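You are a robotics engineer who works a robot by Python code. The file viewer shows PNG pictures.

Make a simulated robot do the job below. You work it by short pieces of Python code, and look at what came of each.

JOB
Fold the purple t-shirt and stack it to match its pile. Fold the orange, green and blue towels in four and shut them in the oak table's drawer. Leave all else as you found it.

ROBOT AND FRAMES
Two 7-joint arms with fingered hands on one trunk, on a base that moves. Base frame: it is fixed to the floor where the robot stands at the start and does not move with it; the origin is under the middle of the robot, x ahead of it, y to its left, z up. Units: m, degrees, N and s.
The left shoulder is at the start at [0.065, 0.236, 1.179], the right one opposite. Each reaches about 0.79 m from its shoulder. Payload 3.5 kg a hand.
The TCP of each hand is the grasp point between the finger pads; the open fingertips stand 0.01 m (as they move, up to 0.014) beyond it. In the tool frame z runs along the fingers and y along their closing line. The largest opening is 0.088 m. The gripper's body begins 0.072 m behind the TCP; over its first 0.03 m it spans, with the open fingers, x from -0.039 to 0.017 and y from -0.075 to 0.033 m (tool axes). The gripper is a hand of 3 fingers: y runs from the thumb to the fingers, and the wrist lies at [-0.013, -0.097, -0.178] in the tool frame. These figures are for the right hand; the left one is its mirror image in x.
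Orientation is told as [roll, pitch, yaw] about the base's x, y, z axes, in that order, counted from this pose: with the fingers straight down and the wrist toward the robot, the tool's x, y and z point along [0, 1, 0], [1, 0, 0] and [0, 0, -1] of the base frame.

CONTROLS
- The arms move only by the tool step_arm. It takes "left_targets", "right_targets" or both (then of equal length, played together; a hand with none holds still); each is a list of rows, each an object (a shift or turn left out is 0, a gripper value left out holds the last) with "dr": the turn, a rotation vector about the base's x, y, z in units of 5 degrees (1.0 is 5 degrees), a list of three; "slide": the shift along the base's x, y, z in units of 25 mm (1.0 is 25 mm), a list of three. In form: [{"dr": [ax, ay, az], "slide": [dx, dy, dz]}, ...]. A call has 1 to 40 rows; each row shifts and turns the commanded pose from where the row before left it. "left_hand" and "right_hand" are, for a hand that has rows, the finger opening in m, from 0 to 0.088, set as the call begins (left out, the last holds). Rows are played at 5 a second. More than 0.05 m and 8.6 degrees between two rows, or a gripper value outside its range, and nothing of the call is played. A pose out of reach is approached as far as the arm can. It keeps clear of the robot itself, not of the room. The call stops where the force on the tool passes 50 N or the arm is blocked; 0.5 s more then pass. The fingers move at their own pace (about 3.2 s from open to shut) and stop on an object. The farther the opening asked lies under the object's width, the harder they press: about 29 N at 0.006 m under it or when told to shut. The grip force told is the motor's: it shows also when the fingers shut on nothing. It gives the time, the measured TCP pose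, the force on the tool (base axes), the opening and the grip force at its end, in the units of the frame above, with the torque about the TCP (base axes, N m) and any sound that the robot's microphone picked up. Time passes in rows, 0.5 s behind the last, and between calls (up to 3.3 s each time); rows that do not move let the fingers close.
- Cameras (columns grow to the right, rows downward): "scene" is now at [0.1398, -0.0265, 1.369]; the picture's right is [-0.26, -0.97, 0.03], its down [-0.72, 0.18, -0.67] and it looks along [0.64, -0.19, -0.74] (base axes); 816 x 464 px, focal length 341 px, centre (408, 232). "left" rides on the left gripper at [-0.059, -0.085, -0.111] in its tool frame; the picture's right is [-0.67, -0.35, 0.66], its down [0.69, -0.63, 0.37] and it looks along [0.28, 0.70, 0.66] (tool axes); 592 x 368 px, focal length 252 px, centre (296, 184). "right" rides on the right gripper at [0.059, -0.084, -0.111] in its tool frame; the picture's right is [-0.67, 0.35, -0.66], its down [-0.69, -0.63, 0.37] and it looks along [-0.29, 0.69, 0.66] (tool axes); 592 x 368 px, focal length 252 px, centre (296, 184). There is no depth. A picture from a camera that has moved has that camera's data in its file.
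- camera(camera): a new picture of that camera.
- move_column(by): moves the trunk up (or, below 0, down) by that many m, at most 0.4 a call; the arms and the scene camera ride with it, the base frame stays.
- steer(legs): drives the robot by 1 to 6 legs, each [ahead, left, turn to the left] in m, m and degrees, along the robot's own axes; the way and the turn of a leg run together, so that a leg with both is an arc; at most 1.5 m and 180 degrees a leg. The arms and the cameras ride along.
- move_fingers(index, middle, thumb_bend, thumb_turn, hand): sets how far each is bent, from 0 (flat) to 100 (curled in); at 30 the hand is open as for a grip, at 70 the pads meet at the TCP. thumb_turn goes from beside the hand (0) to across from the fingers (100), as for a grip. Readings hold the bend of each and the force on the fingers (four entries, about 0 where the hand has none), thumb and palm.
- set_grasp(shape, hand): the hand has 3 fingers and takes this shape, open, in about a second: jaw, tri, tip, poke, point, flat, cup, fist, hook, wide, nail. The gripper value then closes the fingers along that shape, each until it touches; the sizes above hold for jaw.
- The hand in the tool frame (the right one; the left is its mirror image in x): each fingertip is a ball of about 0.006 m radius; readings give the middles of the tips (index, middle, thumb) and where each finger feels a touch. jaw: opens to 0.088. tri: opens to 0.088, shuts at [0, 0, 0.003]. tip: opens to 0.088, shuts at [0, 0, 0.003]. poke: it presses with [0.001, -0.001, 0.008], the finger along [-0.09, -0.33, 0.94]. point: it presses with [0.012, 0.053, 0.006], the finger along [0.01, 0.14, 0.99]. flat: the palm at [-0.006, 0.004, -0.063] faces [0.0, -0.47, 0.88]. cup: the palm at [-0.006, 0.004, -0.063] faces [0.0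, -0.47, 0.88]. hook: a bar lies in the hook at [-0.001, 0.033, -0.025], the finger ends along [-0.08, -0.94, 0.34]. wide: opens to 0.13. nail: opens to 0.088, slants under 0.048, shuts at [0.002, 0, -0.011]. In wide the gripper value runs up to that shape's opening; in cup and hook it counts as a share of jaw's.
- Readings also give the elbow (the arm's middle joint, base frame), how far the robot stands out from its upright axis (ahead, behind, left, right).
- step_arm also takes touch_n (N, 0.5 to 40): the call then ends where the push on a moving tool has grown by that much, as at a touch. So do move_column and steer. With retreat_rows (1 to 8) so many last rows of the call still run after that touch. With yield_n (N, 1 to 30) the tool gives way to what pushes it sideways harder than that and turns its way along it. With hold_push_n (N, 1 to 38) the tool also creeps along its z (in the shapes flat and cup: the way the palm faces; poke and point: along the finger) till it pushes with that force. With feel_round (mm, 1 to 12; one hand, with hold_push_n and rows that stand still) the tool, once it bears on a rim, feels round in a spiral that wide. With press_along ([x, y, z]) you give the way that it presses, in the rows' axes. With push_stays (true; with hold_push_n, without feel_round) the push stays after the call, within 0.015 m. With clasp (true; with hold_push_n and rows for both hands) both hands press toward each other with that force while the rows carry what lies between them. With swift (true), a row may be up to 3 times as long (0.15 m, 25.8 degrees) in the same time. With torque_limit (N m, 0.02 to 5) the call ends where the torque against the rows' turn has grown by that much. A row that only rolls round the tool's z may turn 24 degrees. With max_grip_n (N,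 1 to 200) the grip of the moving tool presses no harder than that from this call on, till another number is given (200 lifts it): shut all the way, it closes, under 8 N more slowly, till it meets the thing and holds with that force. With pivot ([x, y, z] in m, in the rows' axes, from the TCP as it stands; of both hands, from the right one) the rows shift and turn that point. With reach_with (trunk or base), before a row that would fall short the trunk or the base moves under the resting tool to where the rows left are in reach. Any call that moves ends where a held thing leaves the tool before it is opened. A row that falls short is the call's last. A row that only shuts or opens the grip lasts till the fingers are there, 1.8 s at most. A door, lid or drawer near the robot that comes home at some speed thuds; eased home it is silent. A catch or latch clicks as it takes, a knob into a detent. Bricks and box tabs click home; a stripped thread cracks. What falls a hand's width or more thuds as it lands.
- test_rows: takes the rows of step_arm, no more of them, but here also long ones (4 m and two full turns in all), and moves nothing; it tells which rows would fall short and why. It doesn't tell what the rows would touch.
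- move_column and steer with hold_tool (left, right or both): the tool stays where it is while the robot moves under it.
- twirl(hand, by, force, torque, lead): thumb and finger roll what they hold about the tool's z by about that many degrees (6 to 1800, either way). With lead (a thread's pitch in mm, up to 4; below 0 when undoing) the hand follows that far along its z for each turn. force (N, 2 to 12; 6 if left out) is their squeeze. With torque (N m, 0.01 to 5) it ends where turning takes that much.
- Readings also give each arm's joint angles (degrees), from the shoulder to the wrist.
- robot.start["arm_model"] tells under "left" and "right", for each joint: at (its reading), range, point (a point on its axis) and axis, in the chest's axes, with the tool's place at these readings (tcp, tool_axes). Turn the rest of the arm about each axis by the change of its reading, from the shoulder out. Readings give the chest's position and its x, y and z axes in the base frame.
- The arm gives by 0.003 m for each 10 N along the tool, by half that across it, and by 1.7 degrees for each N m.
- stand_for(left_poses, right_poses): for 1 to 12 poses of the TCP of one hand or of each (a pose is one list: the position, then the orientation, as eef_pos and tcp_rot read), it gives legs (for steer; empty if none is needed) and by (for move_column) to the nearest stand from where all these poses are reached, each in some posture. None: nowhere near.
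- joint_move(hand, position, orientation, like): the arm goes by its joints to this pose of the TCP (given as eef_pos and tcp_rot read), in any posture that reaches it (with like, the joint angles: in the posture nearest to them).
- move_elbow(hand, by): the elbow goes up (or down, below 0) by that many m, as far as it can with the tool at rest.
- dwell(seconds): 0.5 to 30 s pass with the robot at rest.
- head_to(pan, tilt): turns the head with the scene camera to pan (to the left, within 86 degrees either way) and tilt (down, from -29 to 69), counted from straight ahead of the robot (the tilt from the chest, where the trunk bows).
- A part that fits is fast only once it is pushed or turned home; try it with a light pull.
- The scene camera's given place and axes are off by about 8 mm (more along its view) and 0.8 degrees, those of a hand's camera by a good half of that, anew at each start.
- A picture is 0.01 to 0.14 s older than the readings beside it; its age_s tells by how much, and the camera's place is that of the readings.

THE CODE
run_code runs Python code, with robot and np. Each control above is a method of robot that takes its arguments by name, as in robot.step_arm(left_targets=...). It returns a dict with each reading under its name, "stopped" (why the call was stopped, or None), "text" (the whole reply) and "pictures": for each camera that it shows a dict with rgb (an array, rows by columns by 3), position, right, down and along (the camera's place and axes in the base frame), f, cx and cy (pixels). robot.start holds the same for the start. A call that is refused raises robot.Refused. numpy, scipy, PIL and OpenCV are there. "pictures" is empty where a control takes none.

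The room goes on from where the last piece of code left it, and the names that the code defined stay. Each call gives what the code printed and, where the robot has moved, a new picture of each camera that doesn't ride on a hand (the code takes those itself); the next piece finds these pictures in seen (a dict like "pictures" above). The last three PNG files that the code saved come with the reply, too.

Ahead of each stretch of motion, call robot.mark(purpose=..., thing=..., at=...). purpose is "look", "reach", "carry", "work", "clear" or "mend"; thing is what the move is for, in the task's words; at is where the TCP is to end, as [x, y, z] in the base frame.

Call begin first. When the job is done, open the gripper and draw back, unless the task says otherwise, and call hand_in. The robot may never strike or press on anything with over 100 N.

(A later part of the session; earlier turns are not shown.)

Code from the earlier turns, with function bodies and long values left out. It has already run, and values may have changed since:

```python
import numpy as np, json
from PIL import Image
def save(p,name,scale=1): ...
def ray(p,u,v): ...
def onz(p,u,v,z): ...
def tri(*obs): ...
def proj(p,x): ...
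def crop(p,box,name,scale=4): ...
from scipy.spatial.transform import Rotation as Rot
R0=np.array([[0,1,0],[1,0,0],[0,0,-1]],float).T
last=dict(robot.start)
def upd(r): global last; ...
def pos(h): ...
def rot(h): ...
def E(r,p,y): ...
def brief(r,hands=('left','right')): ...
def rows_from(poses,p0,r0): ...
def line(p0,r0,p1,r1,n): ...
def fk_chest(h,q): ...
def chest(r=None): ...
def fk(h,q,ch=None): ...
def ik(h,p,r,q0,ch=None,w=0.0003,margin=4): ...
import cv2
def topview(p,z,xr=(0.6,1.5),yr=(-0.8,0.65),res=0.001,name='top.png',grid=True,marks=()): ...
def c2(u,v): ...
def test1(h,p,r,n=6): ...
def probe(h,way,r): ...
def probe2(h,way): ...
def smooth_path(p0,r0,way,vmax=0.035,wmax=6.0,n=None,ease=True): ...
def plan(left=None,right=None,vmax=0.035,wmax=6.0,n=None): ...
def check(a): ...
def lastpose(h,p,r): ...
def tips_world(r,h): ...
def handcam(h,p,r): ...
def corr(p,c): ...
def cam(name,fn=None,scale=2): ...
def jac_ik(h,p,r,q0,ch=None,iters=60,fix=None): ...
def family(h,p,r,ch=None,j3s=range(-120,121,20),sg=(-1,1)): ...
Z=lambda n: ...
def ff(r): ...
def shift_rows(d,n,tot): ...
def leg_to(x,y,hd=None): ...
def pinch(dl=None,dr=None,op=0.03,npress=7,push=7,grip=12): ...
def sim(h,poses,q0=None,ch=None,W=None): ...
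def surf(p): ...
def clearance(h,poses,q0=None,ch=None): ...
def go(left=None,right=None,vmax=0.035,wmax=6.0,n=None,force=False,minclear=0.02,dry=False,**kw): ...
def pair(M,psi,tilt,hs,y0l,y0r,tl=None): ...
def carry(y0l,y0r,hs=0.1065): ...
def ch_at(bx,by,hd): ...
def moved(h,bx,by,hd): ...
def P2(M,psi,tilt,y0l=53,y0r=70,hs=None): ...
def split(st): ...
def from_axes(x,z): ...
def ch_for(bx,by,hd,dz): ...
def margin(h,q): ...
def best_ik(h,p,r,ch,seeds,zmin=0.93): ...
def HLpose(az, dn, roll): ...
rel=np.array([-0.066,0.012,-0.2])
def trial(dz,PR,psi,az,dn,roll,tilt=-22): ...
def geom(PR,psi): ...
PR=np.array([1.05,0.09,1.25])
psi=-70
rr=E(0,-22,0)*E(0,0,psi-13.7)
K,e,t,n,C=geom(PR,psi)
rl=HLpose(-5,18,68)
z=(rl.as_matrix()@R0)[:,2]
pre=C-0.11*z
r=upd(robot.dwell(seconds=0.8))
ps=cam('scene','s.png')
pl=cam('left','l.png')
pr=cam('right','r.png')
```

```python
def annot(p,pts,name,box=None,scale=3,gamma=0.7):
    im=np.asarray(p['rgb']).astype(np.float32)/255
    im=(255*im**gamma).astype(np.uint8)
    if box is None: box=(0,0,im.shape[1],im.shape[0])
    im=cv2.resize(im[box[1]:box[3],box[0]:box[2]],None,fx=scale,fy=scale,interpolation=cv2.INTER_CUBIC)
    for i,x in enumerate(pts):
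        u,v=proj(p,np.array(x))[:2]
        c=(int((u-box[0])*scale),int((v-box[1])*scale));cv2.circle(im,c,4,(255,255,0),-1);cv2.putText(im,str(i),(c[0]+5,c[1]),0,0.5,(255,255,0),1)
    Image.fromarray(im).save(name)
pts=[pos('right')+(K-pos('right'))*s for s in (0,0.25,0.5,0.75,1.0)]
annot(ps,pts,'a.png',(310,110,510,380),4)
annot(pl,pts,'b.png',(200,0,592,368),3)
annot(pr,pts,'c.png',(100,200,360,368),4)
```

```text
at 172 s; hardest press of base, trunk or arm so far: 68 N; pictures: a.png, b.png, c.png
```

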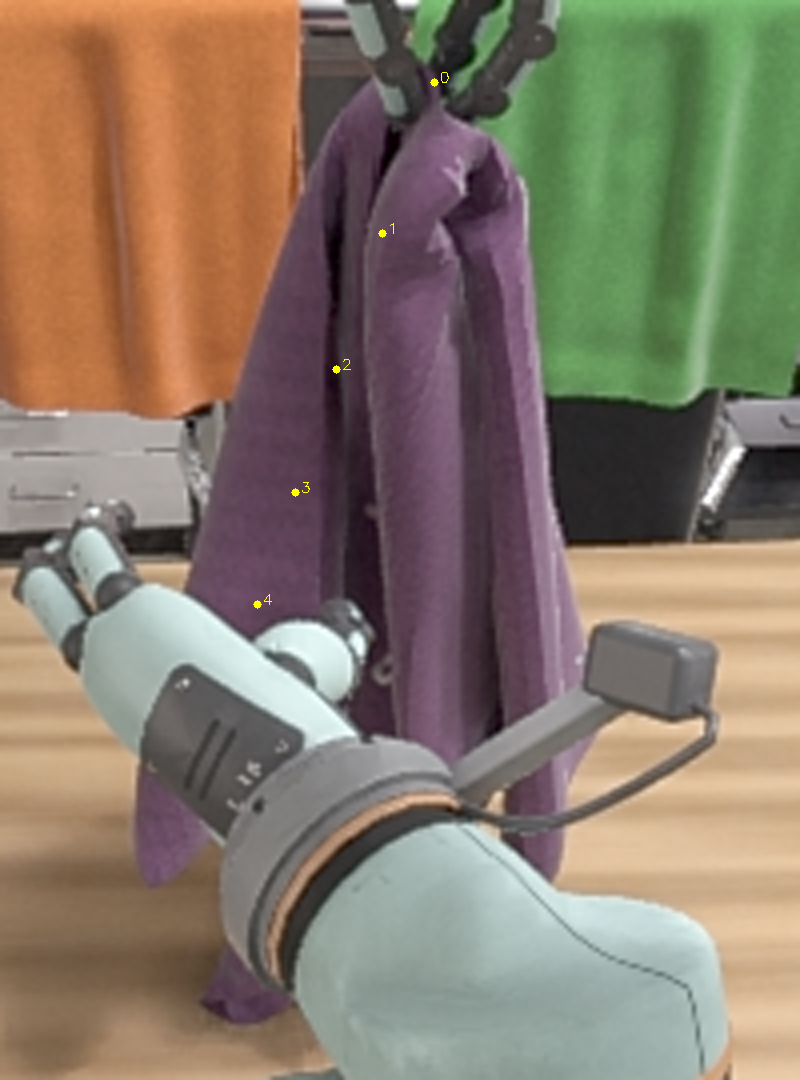

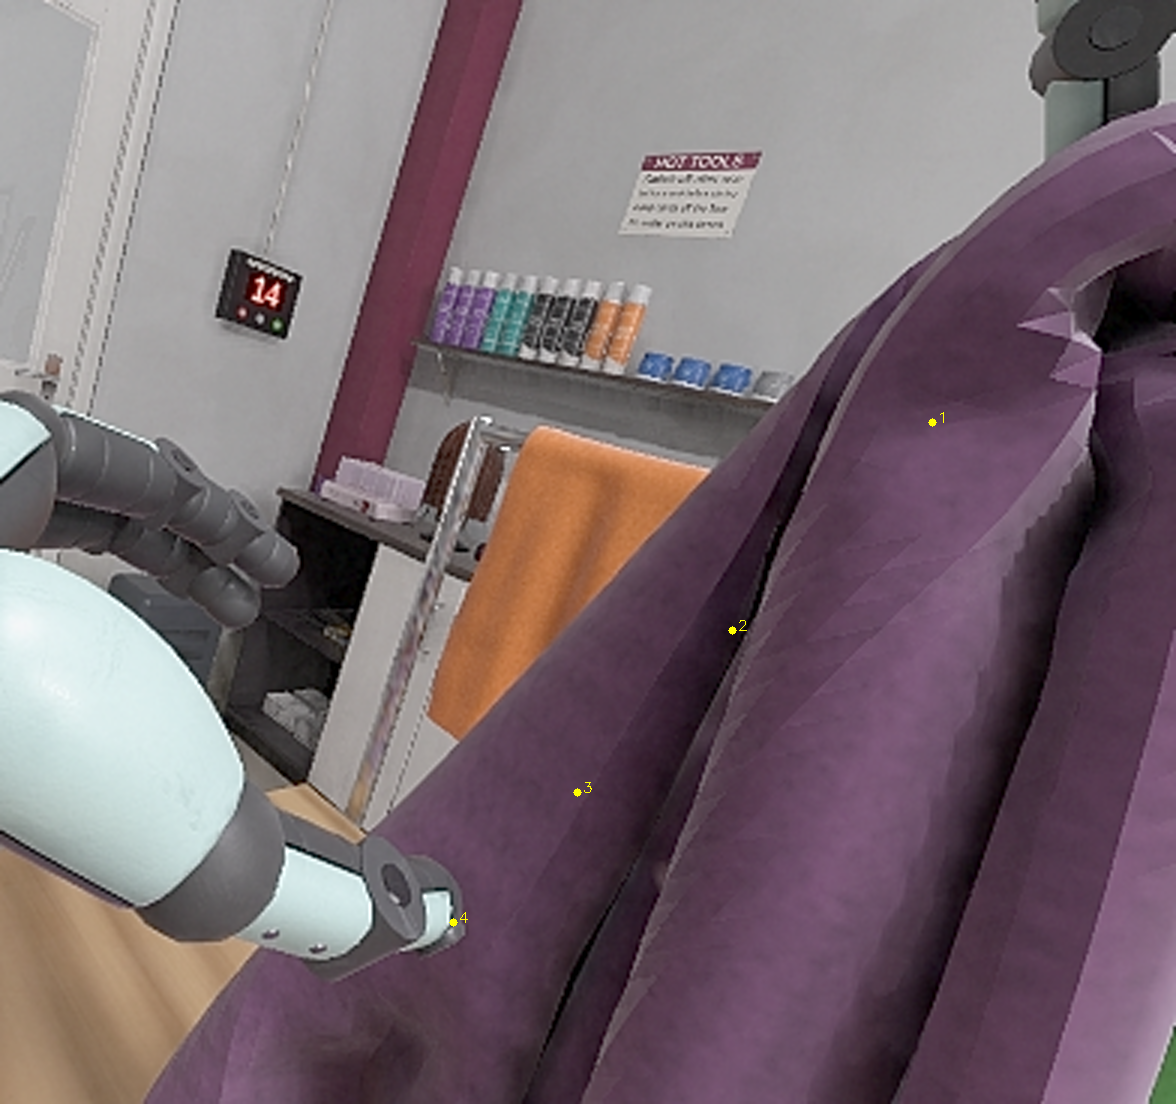

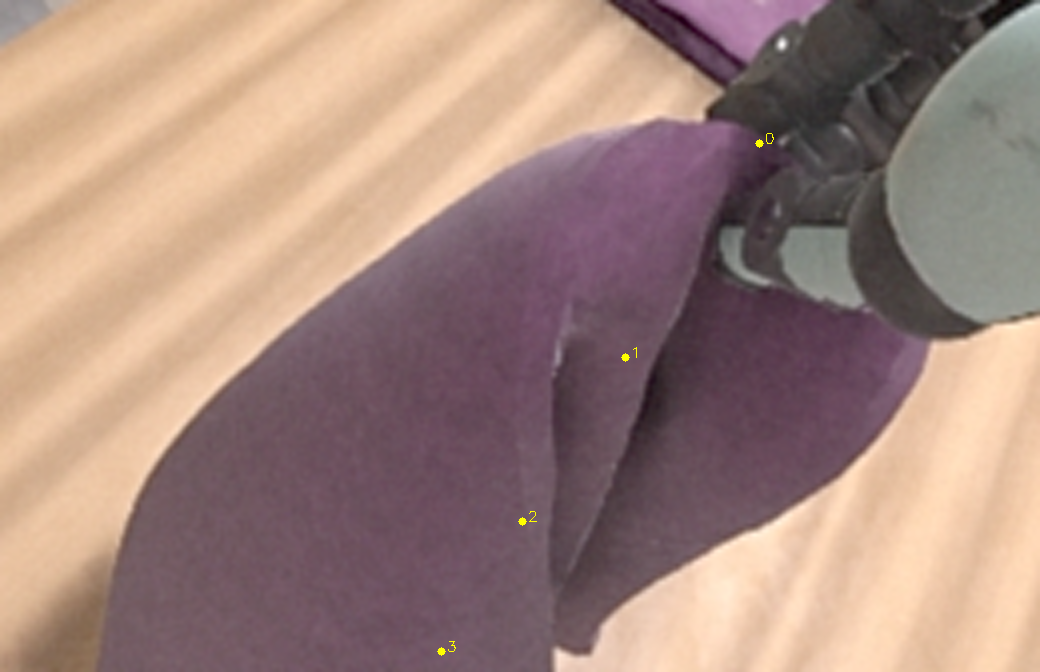

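```python
def ray(p,u,v):
    d=p['along']+p['right']*(u-p['cx'])/p['f']+p['down']*(v-p['cy'])/p['f'];return d/np.linalg.norm(d)
def plane_hit(p,u,v,p2,a,b):
    nn=np.cross(ray(p2,*a),ray(p2,*b));d=ray(p,u,v);s=((p2['position']-p['position'])@nn)/(d@nn);return p['position']+s*d
A=lambda x,y:(310+x/4,110+y/4);B=lambda x,y:(200+x/3,y/3);Cc=lambda x,y:(100+x/4,200+y/4)
print('edge')
for (x,y) in ((326,250),(326,370),(322,490),(320,610)):
    print(plane_hit(ps,*A(x,y),pr,Cc(552,400),Cc(553,670)).round(3),plane_hit(ps,*A(x,y),pl,B(790,450),B(540,870)).round(3))
print('lobe silhouette')
for (x,y) in ((280,250),(240,370),(210,490),(188,590)):
    print(plane_hit(ps,*A(x,y),pl,B(800,390),B(380,820)).round(3))
print('next pleat (r corner) silhouette')
for (x,y) in ((368,250),(370,370),(382,490),(388,610)):
    print(plane_hit(ps,*A(x,y),pl,B(780,530),B(590,1080)).round(3))
print(pl['position'],pr['position'],ps['position'])
annot(pl,[],'b.png',(300,200,480,368),7,0.5)
annot(ps,[],'a.png',(350,200,430,300),10,0.5)
```

```text
edge
[1.046 0.126 1.195] [1.045 0.126 1.196]
[1.035 0.127 1.155] [1.031 0.127 1.157]
[1.022 0.13  1.114] [1.02  0.13  1.115]
[1.009 0.132 1.07 ] [1.007 0.132 1.071]
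lobe silhouette
[1.063 0.141 1.189]
[1.056 0.158 1.145]
[1.042 0.171 1.102]
[1.028 0.181 1.067]
next pleat (r corner) silhouette
[1.002 0.114 1.214]
[1.009 0.113 1.168]
[1.006 0.11  1.123]
[1.01  0.107 1.067]
[0.86028956 0.07713505 1.17538823] [1.05466123 0.17872791 1.37607728] [0.61331583 0.14023707 1.38315274]
at 172 s; hardest press of base, trunk or arm so far: 68 N; pictures: b.png, a.png
```

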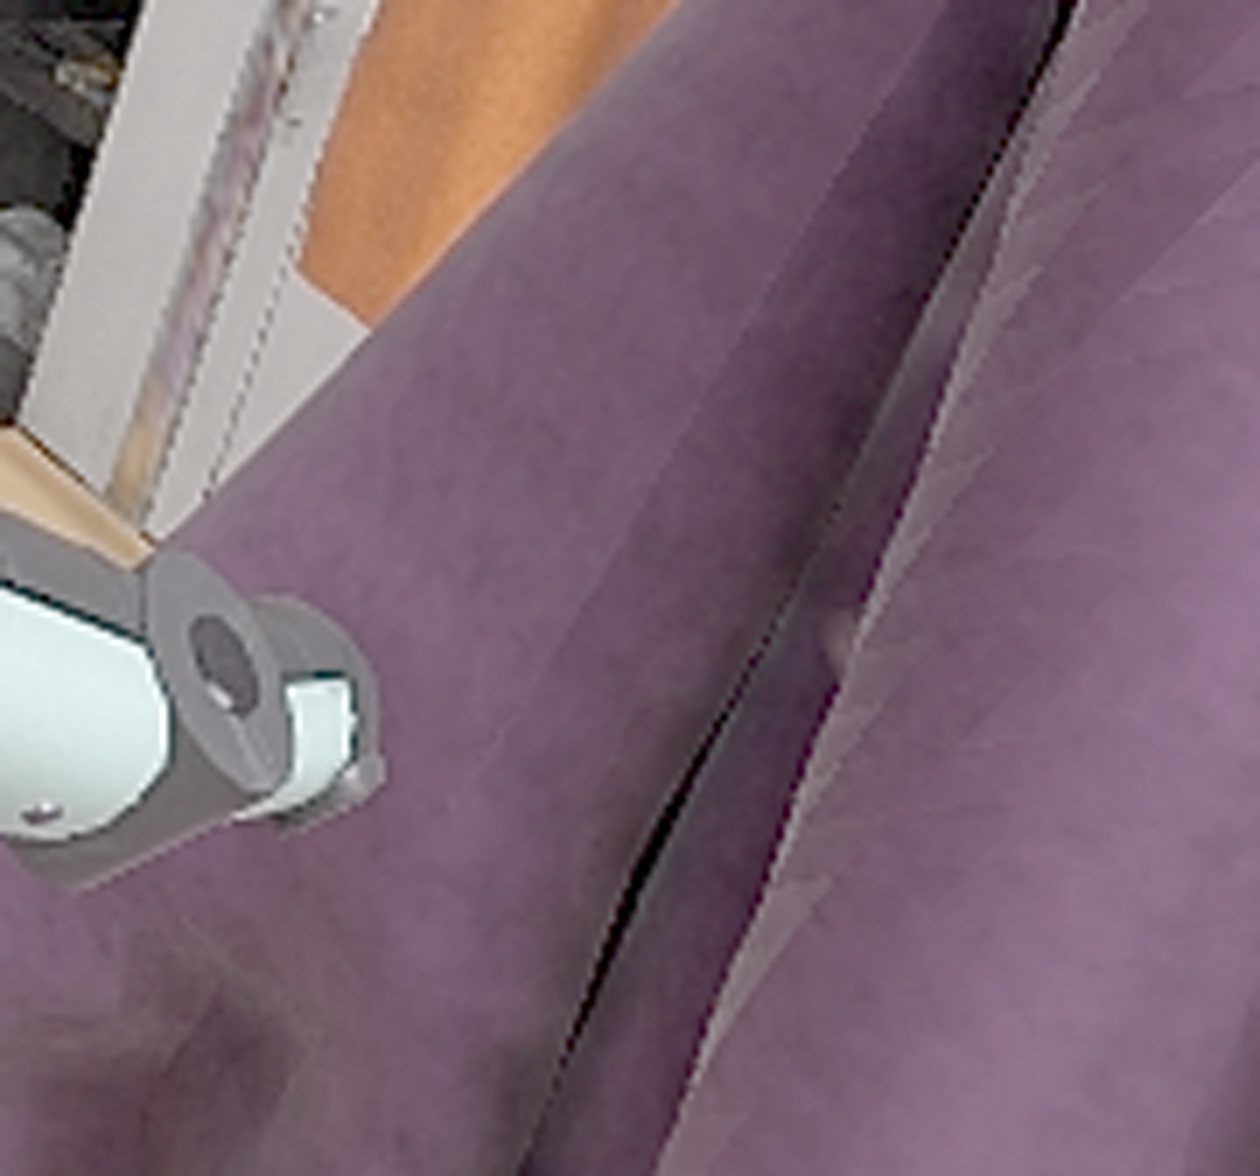

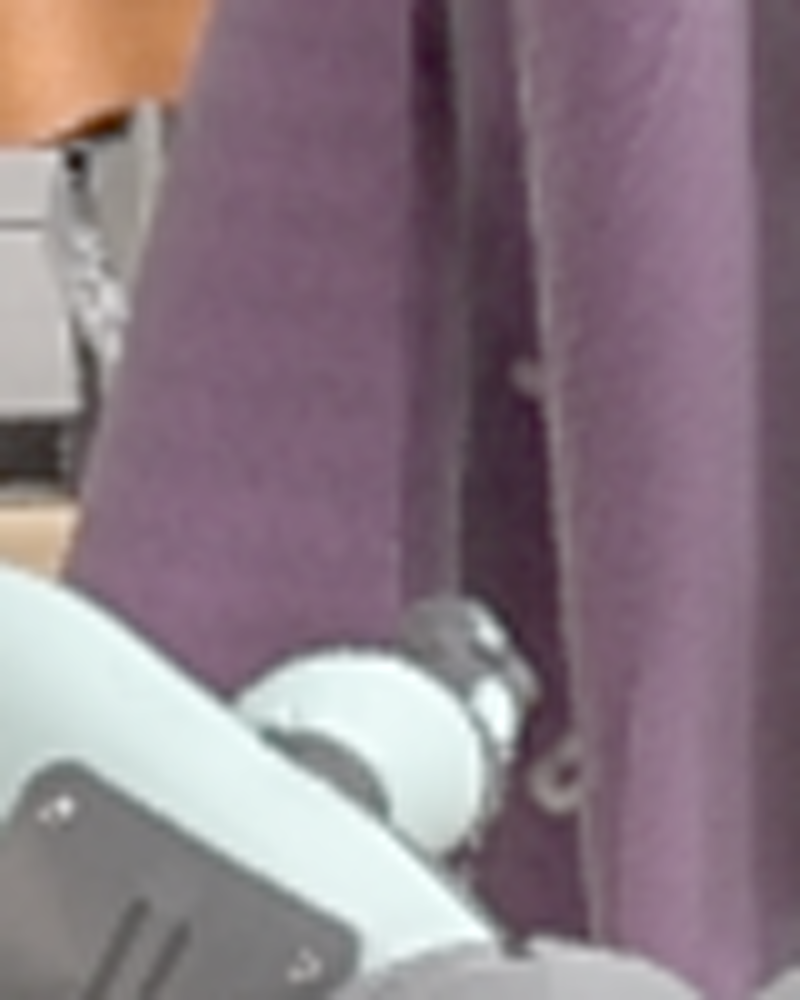

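```python
B2=lambda x,y:(300+x/7,200+y/7);A2=lambda x,y:(350+x/10,200+y/10)
for (x,y) in ((455,100),(440,350),(432,560)):
    print('groove',plane_hit(ps,*A2(x,y),pl,B2(900,330),B2(600,950)).round(3))
print(last['left_fingertips'],tips_world(last,'left'))
for (az,dn,roll) in ((10,15,80),(5,15,80),(10,15,70),(5,18,72),(0,18,80),(15,15,70),(20,15,65)):
    rl=HLpose(az,dn,roll);Rm=rl.as_matrix()@R0
    th=np.array([1.036,0.122,1.075]);T=th+0.038*Rm[:,1]
    print((az,dn,roll),T.round(3));go(left=[(T-[0.05,0.012,-0.012],rl),(T,rl),(T+[0,0.012,0],rl)],dry=True)
```

```text
groove [1.04  0.121 1.14 ]
groove [1.044 0.124 1.094]
groove [1.045 0.126 1.054]
[[-0.0047, 0.0377, 0.0022], [0.0101, 0.0381, 0.0046], [0.0003, -0.0393, 0.0018]] [[0.97595102 0.19622961 1.13578998]
 [0.97449482 0.20231732 1.12215989]
 [0.95884062 0.12800985 1.10404949]]
(10, 15, 80) [1.031 0.159 1.081]
clear left 0.087 (0, np.float64(0.0)) end q [  51.  -20.  -22.   82.  -41. -121.  170.] elbow [0.703 0.235 0.959] maxerr 0.0002
left hand would fall short: row 4, 5 (row 4: the arm would meet the robot's body; short by 0.007 m and 4.0 degrees; another posture of the arm reaches the last pose; with reach_with the robot looks for a place from which the rows are in reach)
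left fingertips at the last pose, as now bent (base frame): [[1.03, 0.208, 1.092], [1.027, 0.21, 1.078], [1.038, 0.133, 1.074]]
rows 8 ok False
(5, 15, 80) [1.034 0.159 1.081]
clear left 0.084 (2, np.float64(0.0)) end q [  51.  -13.  -28.   87.  -31. -124.  170.] elbow [0.718 0.263 0.953] maxerr 0.0001
left hand would fall short: row 4 (row 4: the arm would meet the robot's body; short by 0.011 m and 2.0 degrees; another posture of the arm reaches the last pose; with reach_with the robot looks for a place from which the rows are in reach)
left fingertips at the last pose, as now bent (base frame): [[1.036, 0.208, 1.092], [1.034, 0.211, 1.078], [1.038, 0.133, 1.074]]
rows 7 ok False
(10, 15, 70) [1.033 0.158 1.088]
clear left 0.089 (0, np.float64(0.0)) end q [  54.  -10.  -33.   84.  -26. -131.  171.] elbow [0.736 0.274 0.963] maxerr 0.0
rows 7 ok True
(5, 18, 72) [1.036 0.158 1.086]
clear left 0.088 (0, np.float64(0.0)) end q [  55.   -6.  -35.   89.  -16. -133.  171.] elbow [0.746 0.291 0.965] maxerr 0.0002
rows 6 ok True
(0, 18, 80) [1.038 0.159 1.081]
clear left 0.086 (0, np.float64(0.0)) end q [  53.   -7.  -32.   92.  -17. -128.  171.] elbow [0.736 0.288 0.956] maxerr 0.0
rows 6 ok True
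(15, 15, 70) [1.03  0.157 1.088]
clear left 0.089 (0, np.float64(0.0)) end q [  54.  -16.  -28.   79.  -36. -130.  170.] elbow [0.723 0.248 0.967] maxerr 0.0001
left hand would fall short: row 4, 5 (row 4: the arm would meet the robot's body; short by 0.004 m and 2.0 degrees; another posture of the arm reaches the last pose; with reach_with the robot looks for a place from which the rows are in reach)
left fingertips at the last pose, as now bent (base frame): [[1.028, 0.204, 1.104], [1.024, 0.208, 1.091], [1.038, 0.134, 1.074]]
rows 8 ok False
(20, 15, 65) [1.028 0.156 1.091]
clear left 0.091 (0, np.float64(0.0)) end q [  56.  -17.  -27.   74.  -37. -133.  170.] elbow [0.726 0.241 0.975] maxerr 0.0001
left hand would fall short: row 4, 5 (row 4: the arm would meet the robot's body; short by 0.003 m and 3.0 degrees; another posture of the arm reaches the last pose; with reach_with the robot looks for a place from which the rows are in reach)
left fingertips at the last pose, as now bent (base frame): [[1.024, 0.201, 1.11], [1.02, 0.206, 1.097], [1.038, 0.134, 1.074]]
rows 8 ok False
at 172 s; hardest press of base, trunk or arm so far: 68 N; pictures: scene
```

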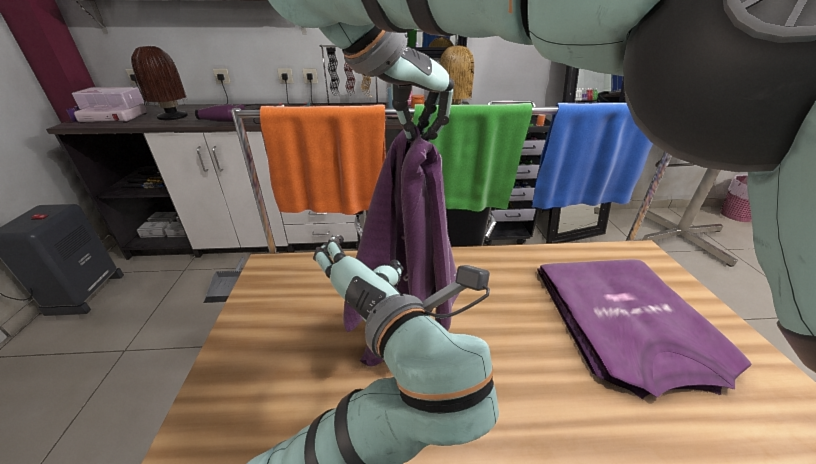

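```python
rl=HLpose(5,18,74);Rm=rl.as_matrix()@R0
th=np.array([1.044,0.118,1.076]);T=th+0.039*Rm[:,1]
robot.mark(purpose='mend',thing='purple t-shirt',at=T.tolist())
r=go(left=[(T-[0.05,0.001,-0.012],rl),(T,rl)],vmax=0.015,wmax=4)
print(tips_world(last,'left'))
ps=cam('scene');pl=cam('left','l.png');pr=cam('right','r.png')
annot(ps,[],'a.png',(310,110,510,380),4)
```

```text
t=174.6 stopped=None base=[0.4599, 0.1526, -2.5] chest=[0.4736, 0.149, 1.16]
  left p=[1.0435, 0.1559, 1.0865] r=[-71.4, -15.0, 90.1] F=[-1.4, 1.5, 1.6] w=0.0636 gf=0.0 q=[57.1, -8.6, -33.4, 84.6, -16.7, -133.2, 173.4] elb=[0.745, 0.274, 0.974]
[[1.04702233 0.19135031 1.09988241]
 [1.04456903 0.19556098 1.0856975 ]
 [1.04517616 0.11816417 1.07549921]]
at 175 s; hardest press of base, trunk or arm so far: 68 N; pictures: scene, l.png, r.png, a.png
```

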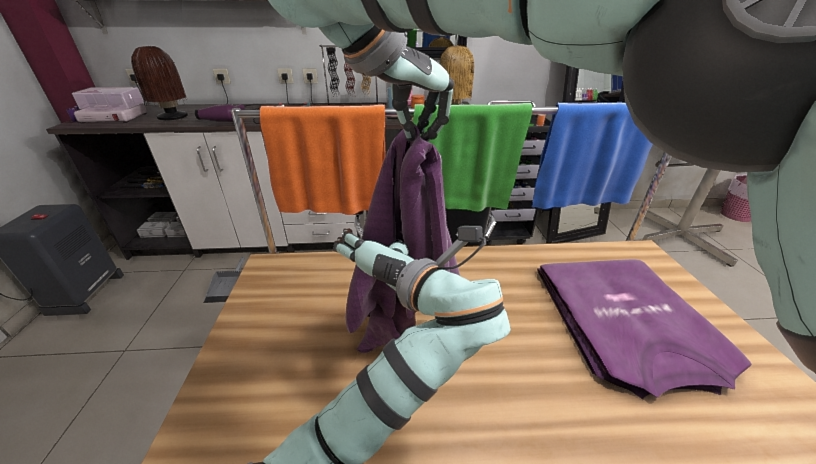

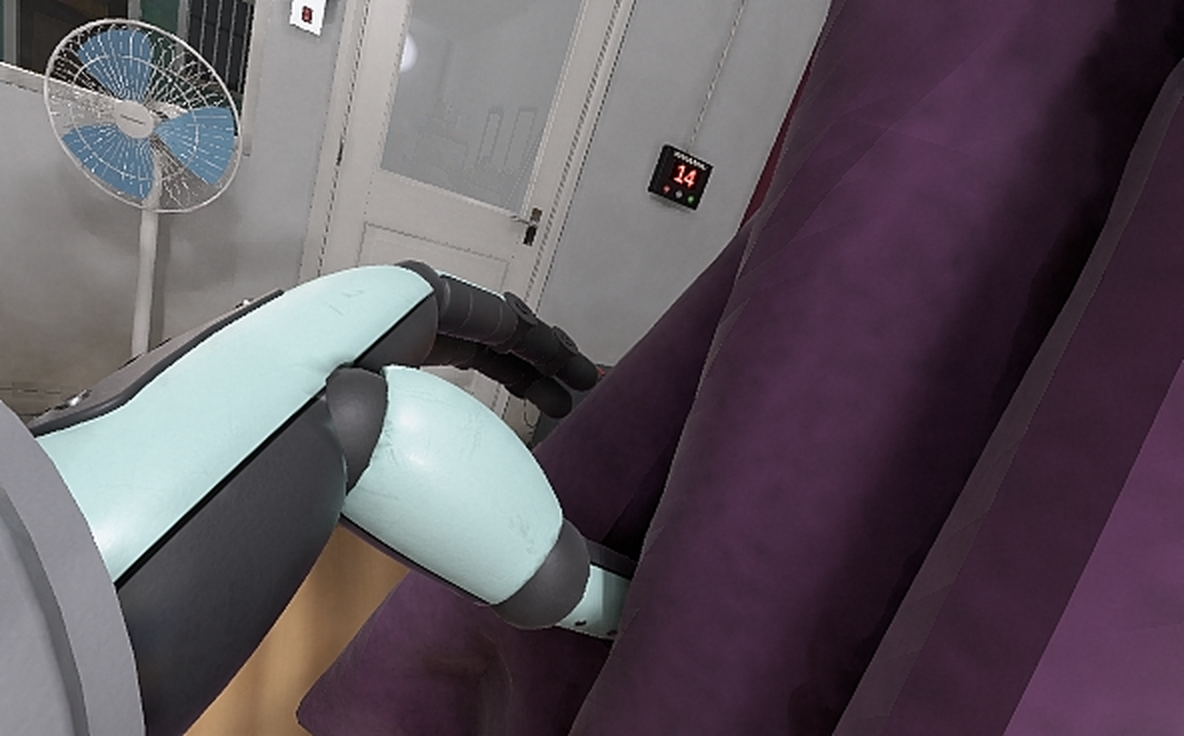

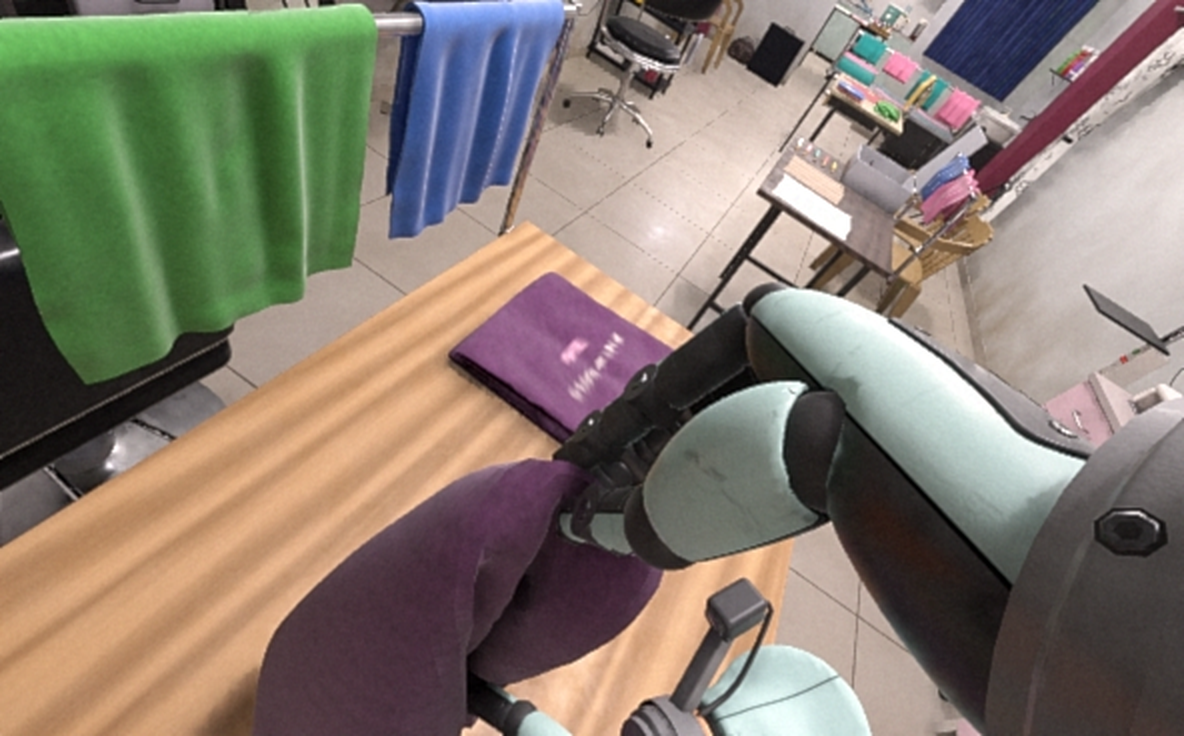

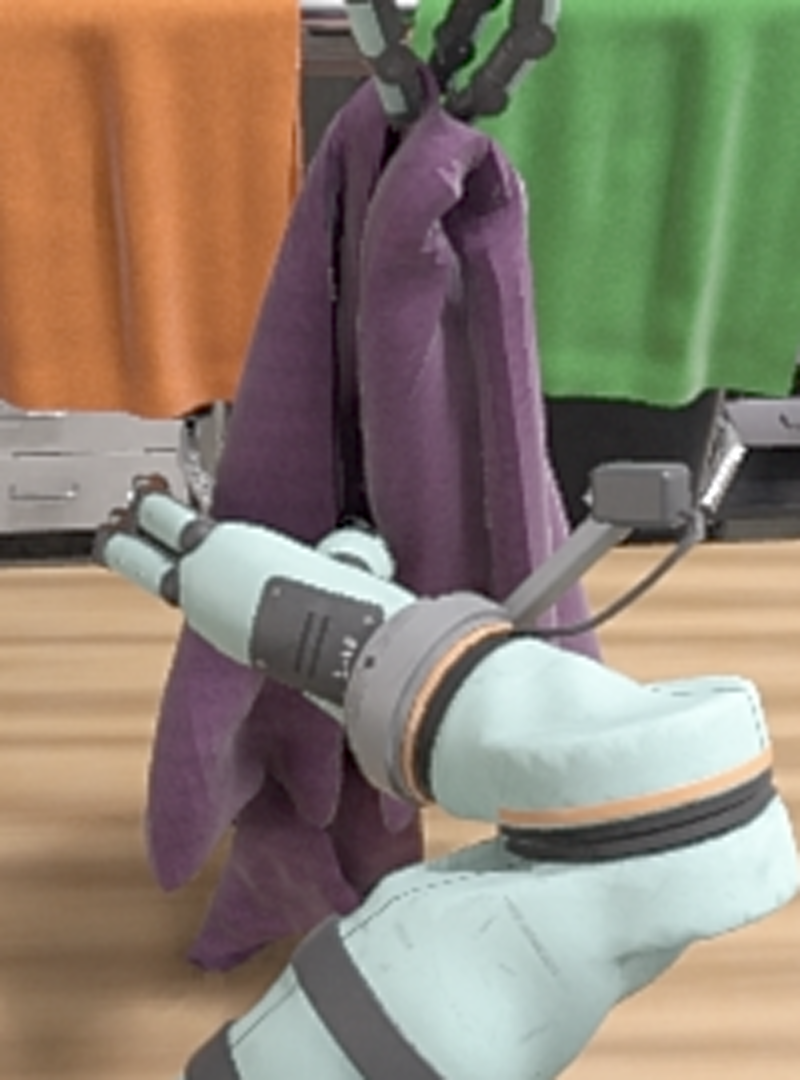

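```python
annot(pr,[],'c.png',(160,240,320,368),6,0.5)
annot(pl,[],'b.png',(140,120,400,368),4,0.45)
for (x,y) in ((333,250),(333,370),(333,490),(333,560)):
    print(plane_hit(ps,*A(x,y),pr,(472/2,620/2),(466/2,735/2)).round(3))
```

```text
[1.05  0.123 1.194]
[1.039 0.124 1.153]
[1.029 0.126 1.109]
[1.022 0.126 1.082]
at 175 s; hardest press of base, trunk or arm so far: 68 N; pictures: c.png, b.png
```

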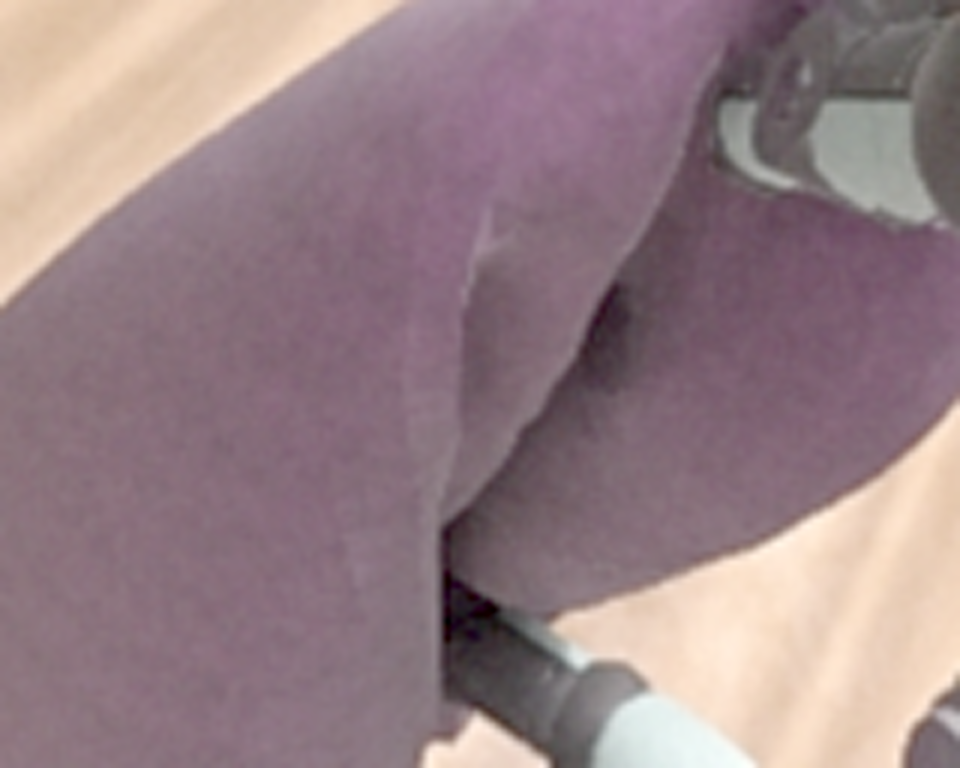

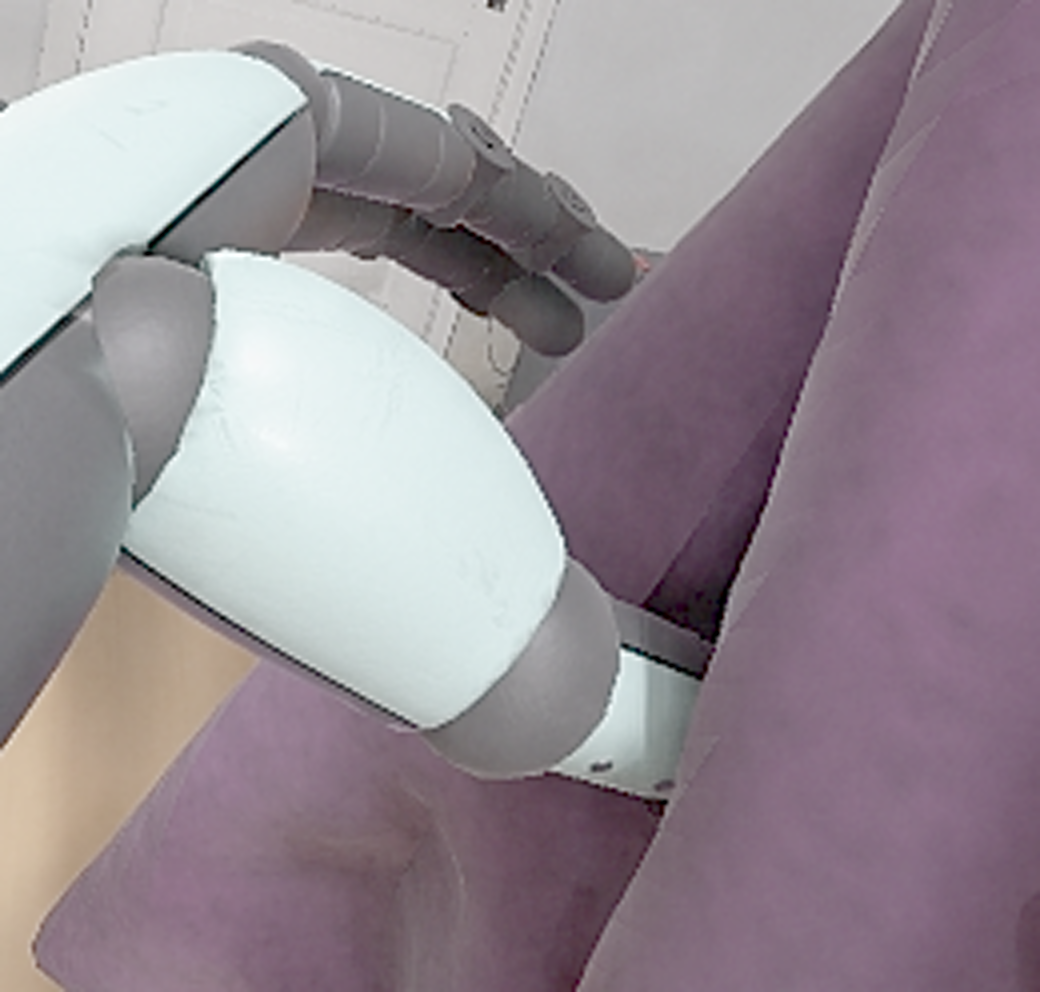

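```python
robot.mark(purpose='mend',thing='purple t-shirt',at=(pos('left')+[0.008,0,-0.002]).tolist())
r=upd(robot.step_arm(left_targets=shift_rows(np.array([0.008,0.0,-0.002]),7,15),left_hand=0,max_grip_n=15));brief(r)
print(r['left_fingertips'],r['left_finger forces'])
ps=cam('scene');pl=cam('left','l.png');pr=cam('right','r.png')
annot(ps,[],'a.png',(310,110,510,380),4)
```

```text
t=178.9 stopped=None base=[0.4599, 0.1526, -2.5] chest=[0.4735, 0.149, 1.16]
  left p=[1.0511, 0.1553, 1.0839] r=[-71.4, -15.0, 90.1] F=[-3.1, 1.1, 1.6] w=0.0 gf=14.7 q=[57.7, -8.6, -32.8, 82.6, -17.4, -131.4, 173.4] elb=[0.746, 0.273, 0.976]
  right p=[1.0488, 0.0896, 1.2512] r=[21.8, -2.3, -84.1] F=[-0.1, 0.1, -0.6] w=0.0 gf=14.4 q=[141.8, 18.0, -116.3, 47.7, 150.8, -125.2, 174.0] elb=[0.741, -0.003, 1.374]
[[-0.0052, 0.0021, 0.0033], [0.0077, 0.0025, 0.0054], [-0.0005, -0.0101, 0.0034]] [0.0, 0.1, 0.0, 0.1, 0.0, 0.1]
at 180 s; hardest press of base, trunk or arm so far: 68 N; pictures: scene, l.png, r.png, a.png
```

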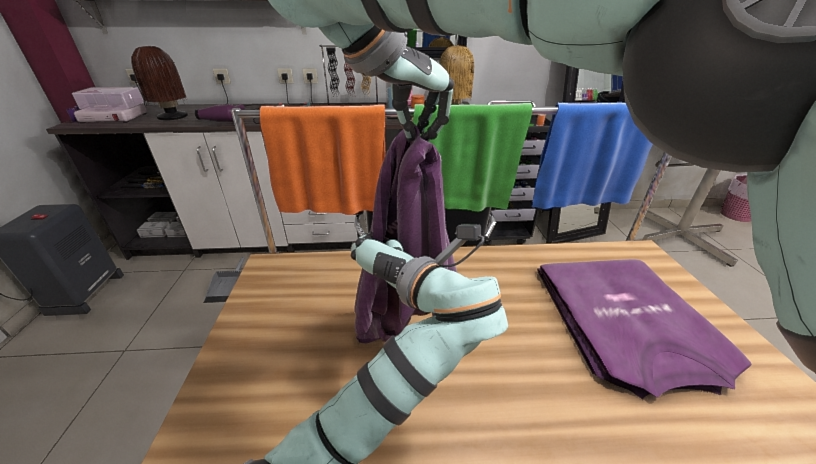

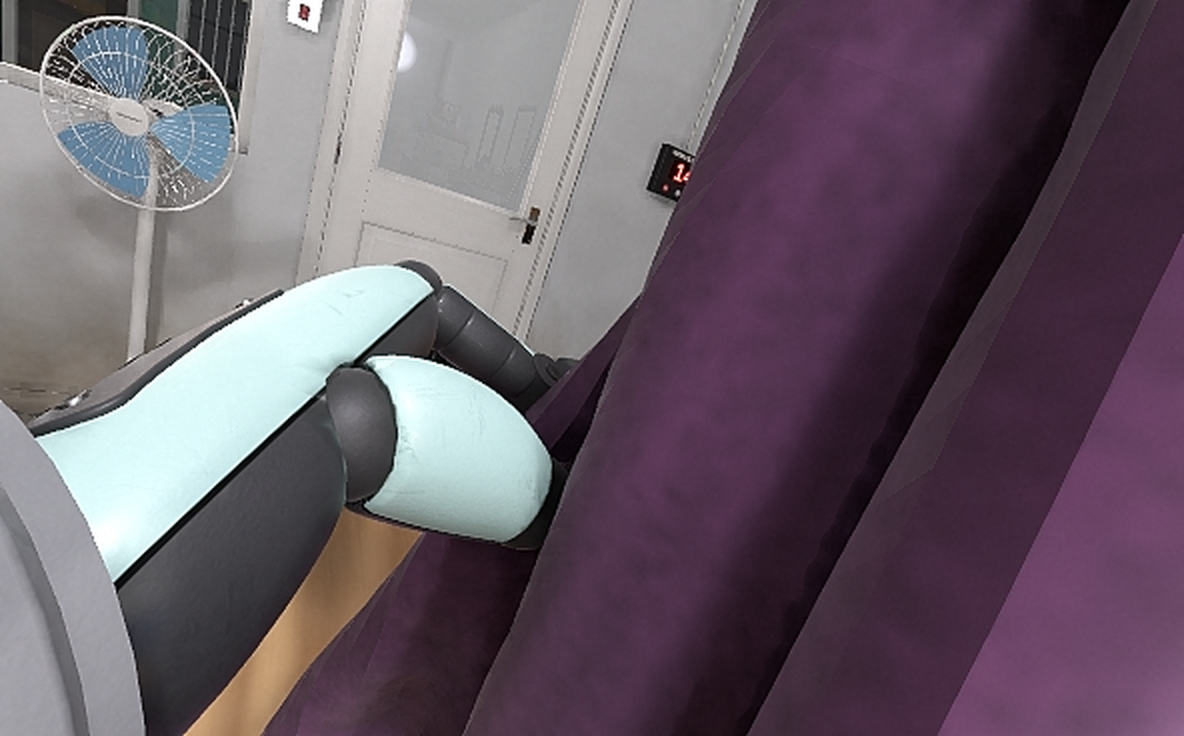

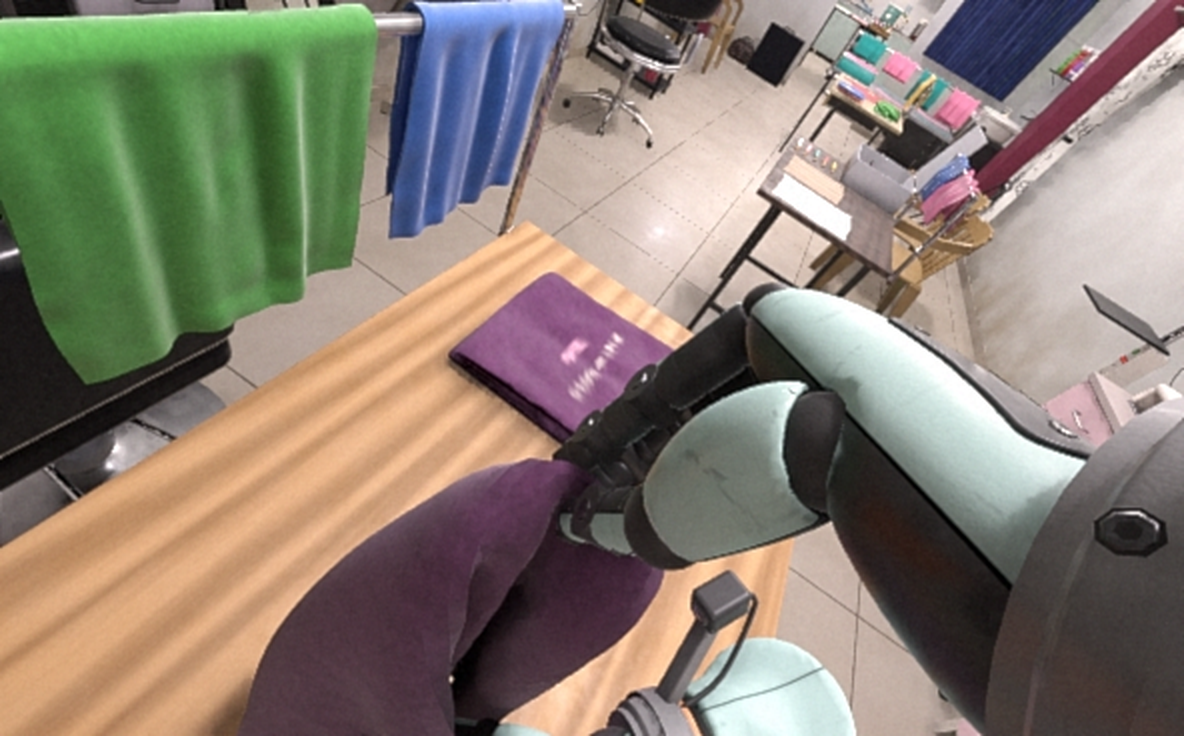

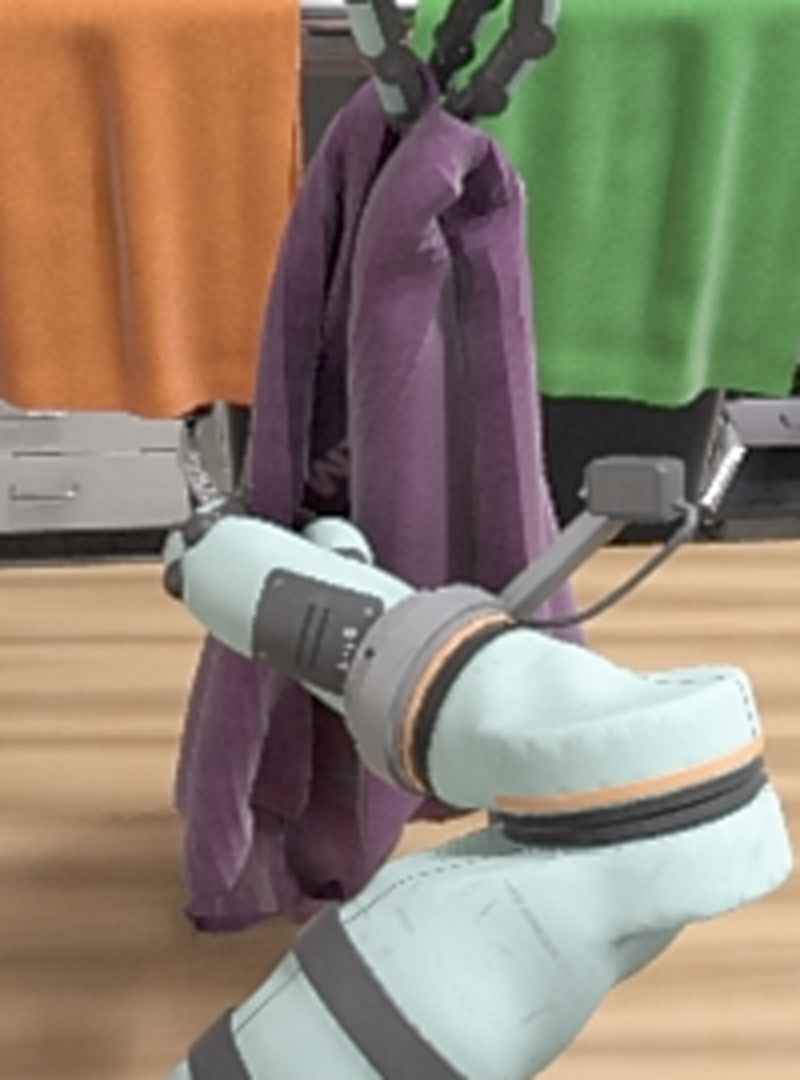

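```python
from scipy.spatial.transform import Slerp
def spread_plan(PRe,rRe,rLe,d1,span1,n=8,lead=1.4):
    pR0,pL0=pos('right'),pos('left');d0=pL0-pR0;s0=np.linalg.norm(d0);d0/=s0
    d1=np.array(d1,float);d1/=np.linalg.norm(d1)
    ax=np.cross(d0,d1);an=np.arcsin(np.linalg.norm(ax));ax/=np.linalg.norm(ax)
    SR=Slerp([0,1],Rot.concatenate([rot('right'),rRe]));SL=Slerp([0,1],Rot.concatenate([rot('left'),rLe]))
    L=[];R=[]
    for s in np.linspace(0,1,n+1)[1:]:
        pR=pR0+(np.array(PRe)-pR0)*s
        d=Rot.from_rotvec(ax*an*s).apply(d0)
        sp=s0+(span1-s0)*s-0.012*np.sin(np.pi*s)
        L.append((pR+sp*d,SL(s)));R.append((pR,SR(min(1,s*lead))))
    return L,R
for PRe,rRe,rLe in (([0.97,0.04,1.24],E(0,-10,10),E(0,-10,-15)),([1.0,0.04,1.24],E(0,-15,10),E(0,-15,-15))):
    L,R=spread_plan(PRe,rRe,rLe,[0.04,1,0],0.178)
    print([round(np.degrees(np.arccos(((l[1].as_matrix()@R0)[:,0])@((l[0]-r_[0])/np.linalg.norm(l[0]-r_[0]))))) for l,r_ in zip(L,R)])
    go(left=L,right=R,dry=True,vmax=0.025,wmax=5.5)
```

```text
[23, 23, 21, 18, 13, 6, 4, 13]
clear left 0.105 (3, np.float64(0.0)) end q [  96.  -23.   37.  103.   36. -164.   48.] elbow [0.769 0.186 1.136] maxerr 0.0128
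clear right 0.486 (21, np.float64(0.0)) end q [126.  65. -81. 106. 110. -84.  86.] elbow [ 0.715 -0.245  1.35 ] maxerr 0.0002
left hand would fall short: row 20, 21, 22, 23, 24 (row 20: the arm would meet the robot's body; short by 0.004 m and 2.0 degrees; another posture of the arm reaches the last pose; with reach_with the robot looks for a place from which the rows are in reach)
left fingertips at the last pose, as now bent (base frame): [[0.978, 0.213, 1.237], [0.982, 0.226, 1.235], [0.968, 0.22, 1.234]]
right fingertips at the last pose, as now bent (base frame): [[0.972, 0.045, 1.237], [0.977, 0.03, 1.234], [0.961, 0.033, 1.235]]
rows 24 ok False
[22, 22, 20, 17, 12, 5, 5, 13]
clear left 0.107 (3, np.float64(0.0)) end q [  83.   19.   -6.  102.   99. -164.   99.] elbow [0.841 0.38  1.125] maxerr 0.0001
clear right 0.483 (22, np.float64(0.0)) end q [125.  64. -84. 104. 101. -78.  84.] elbow [ 0.72  -0.242  1.347] maxerr 0.0003
rows 23 ok True
at 180 s; hardest press of base, trunk or arm so far: 68 N; pictures: scene
```

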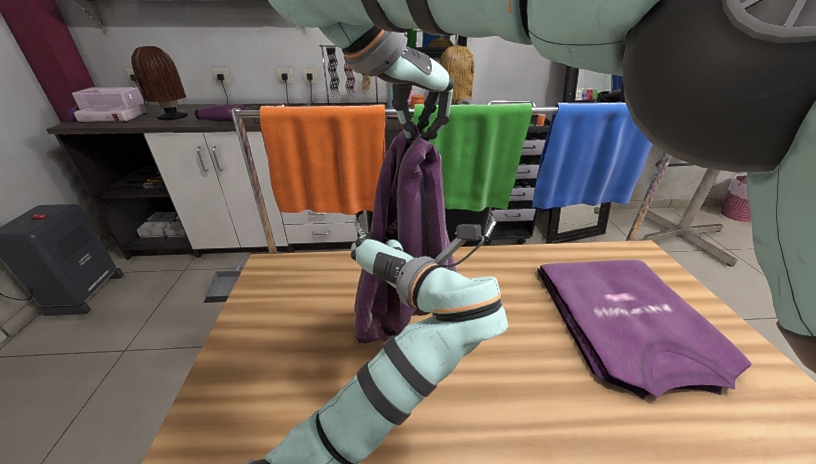

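```python
for PRe,rRe,rLe in (([1.02,0.04,1.24],E(0,-22,5),E(0,-25,-10)),([1.04,0.04,1.24],E(0,-22,5),E(10,-25,-20)),([1.04,0.04,1.24],E(0,-25,5),E(0,-32,-5)),([1.06,0.04,1.24],E(0,-22,0),E(0,-22,-10))):
    L,R=spread_plan(PRe,rRe,rLe,[0.04,1,0],0.178)
    go(left=L,right=R,dry=True,vmax=0.025,wmax=5.5)
```

```text
clear left 0.108 (2, np.float64(0.0)) end q [  79.   21.  -10.  106.   74. -141.   84.] elbow [0.838 0.395 1.109] maxerr 0.0
clear right 0.49 (20, np.float64(0.0)) end q [128.  63. -90. 105.  90. -75.  95.] elbow [ 0.72  -0.234  1.354] maxerr 0.0001
rows 21 ok True
clear left 0.11 (2, np.float64(0.0)) end q [  83.   32.  -21.  102.   74. -125.   72.] elbow [0.838 0.437 1.142] maxerr 0.0
clear right 0.487 (22, np.float64(0.0)) end q [127.  61. -90. 101.  90. -73.  91.] elbow [ 0.728 -0.226  1.351] maxerr 0.0002
rows 23 ok True
clear left 0.11 (2, np.float64(0.0)) end q [  79.   26.  -18.  107.   61. -128.   84.] elbow [0.837 0.419 1.113] maxerr 0.0
clear right 0.489 (20, np.float64(0.0)) end q [128.  62. -92. 103.  85. -71.  95.] elbow [ 0.725 -0.229  1.353] maxerr 0.0003
rows 21 ok True
clear left 0.11 (1, np.float64(0.0)) end q [  84.   26.  -15.   94.   71. -127.   77.] elbow [0.841 0.412 1.138] maxerr 0.0
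clear right 0.489 (21, np.float64(0.0)) end q [128.  57. -92.  95.  90. -76.  95.] elbow [ 0.739 -0.207  1.353] maxerr 0.0002
rows 22 ok True
at 180 s; hardest press of base, trunk or arm so far: 68 N; pictures: scene
```

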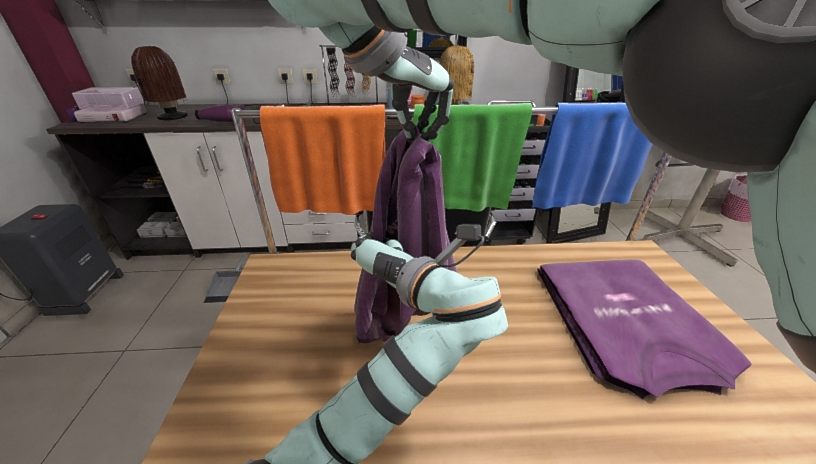

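```python
L,R=spread_plan([1.04,0.04,1.24],E(0,-20,0),E(5,-22,-12),[0.04,1,0],0.178)
robot.mark(purpose='mend',thing='purple t-shirt',at=L[-1][0].tolist())
r=go(left=L,right=R,vmax=0.022,wmax=5)
print(r['left_fingertips'],r['right_fingertips'])
ps=cam('scene','s.png');pl=cam('left','l.png');pr=cam('right','r.png')
```

```text
t=186.2 stopped=None base=[0.4599, 0.1526, -2.5] chest=[0.4737, 0.1489, 1.1601]
  left p=[1.0479, 0.2182, 1.2395] r=[4.7, -22.1, -12.0] F=[0.3, -0.1, -0.4] w=0.0 gf=14.8 q=[83.0, 24.8, -14.5, 99.5, 74.7, -137.4, 80.6] elb=[0.84, 0.404, 1.134]
  right p=[1.0404, 0.04, 1.2398] r=[0.4, -19.8, -0.4] F=[-0.8, -0.3, 0.8] w=0.0 gf=14.7 q=[130.3, 58.1, -92.9, 98.5, 94.3, -78.0, 96.5] elb=[0.727, -0.213, 1.363]
[[-0.0052, 0.0021, 0.0033], [0.0089, 0.0023, 0.0046], [-0.0008, -0.0108, 0.0039]] [[0.0036, 0.0017, 0.0033], [-0.0105, 0.0039, 0.006], [-0.004, -0.0109, 0.0034]]
at 187 s; hardest press of base, trunk or arm so far: 68 N; pictures: scene, s.png, l.png, r.png
```

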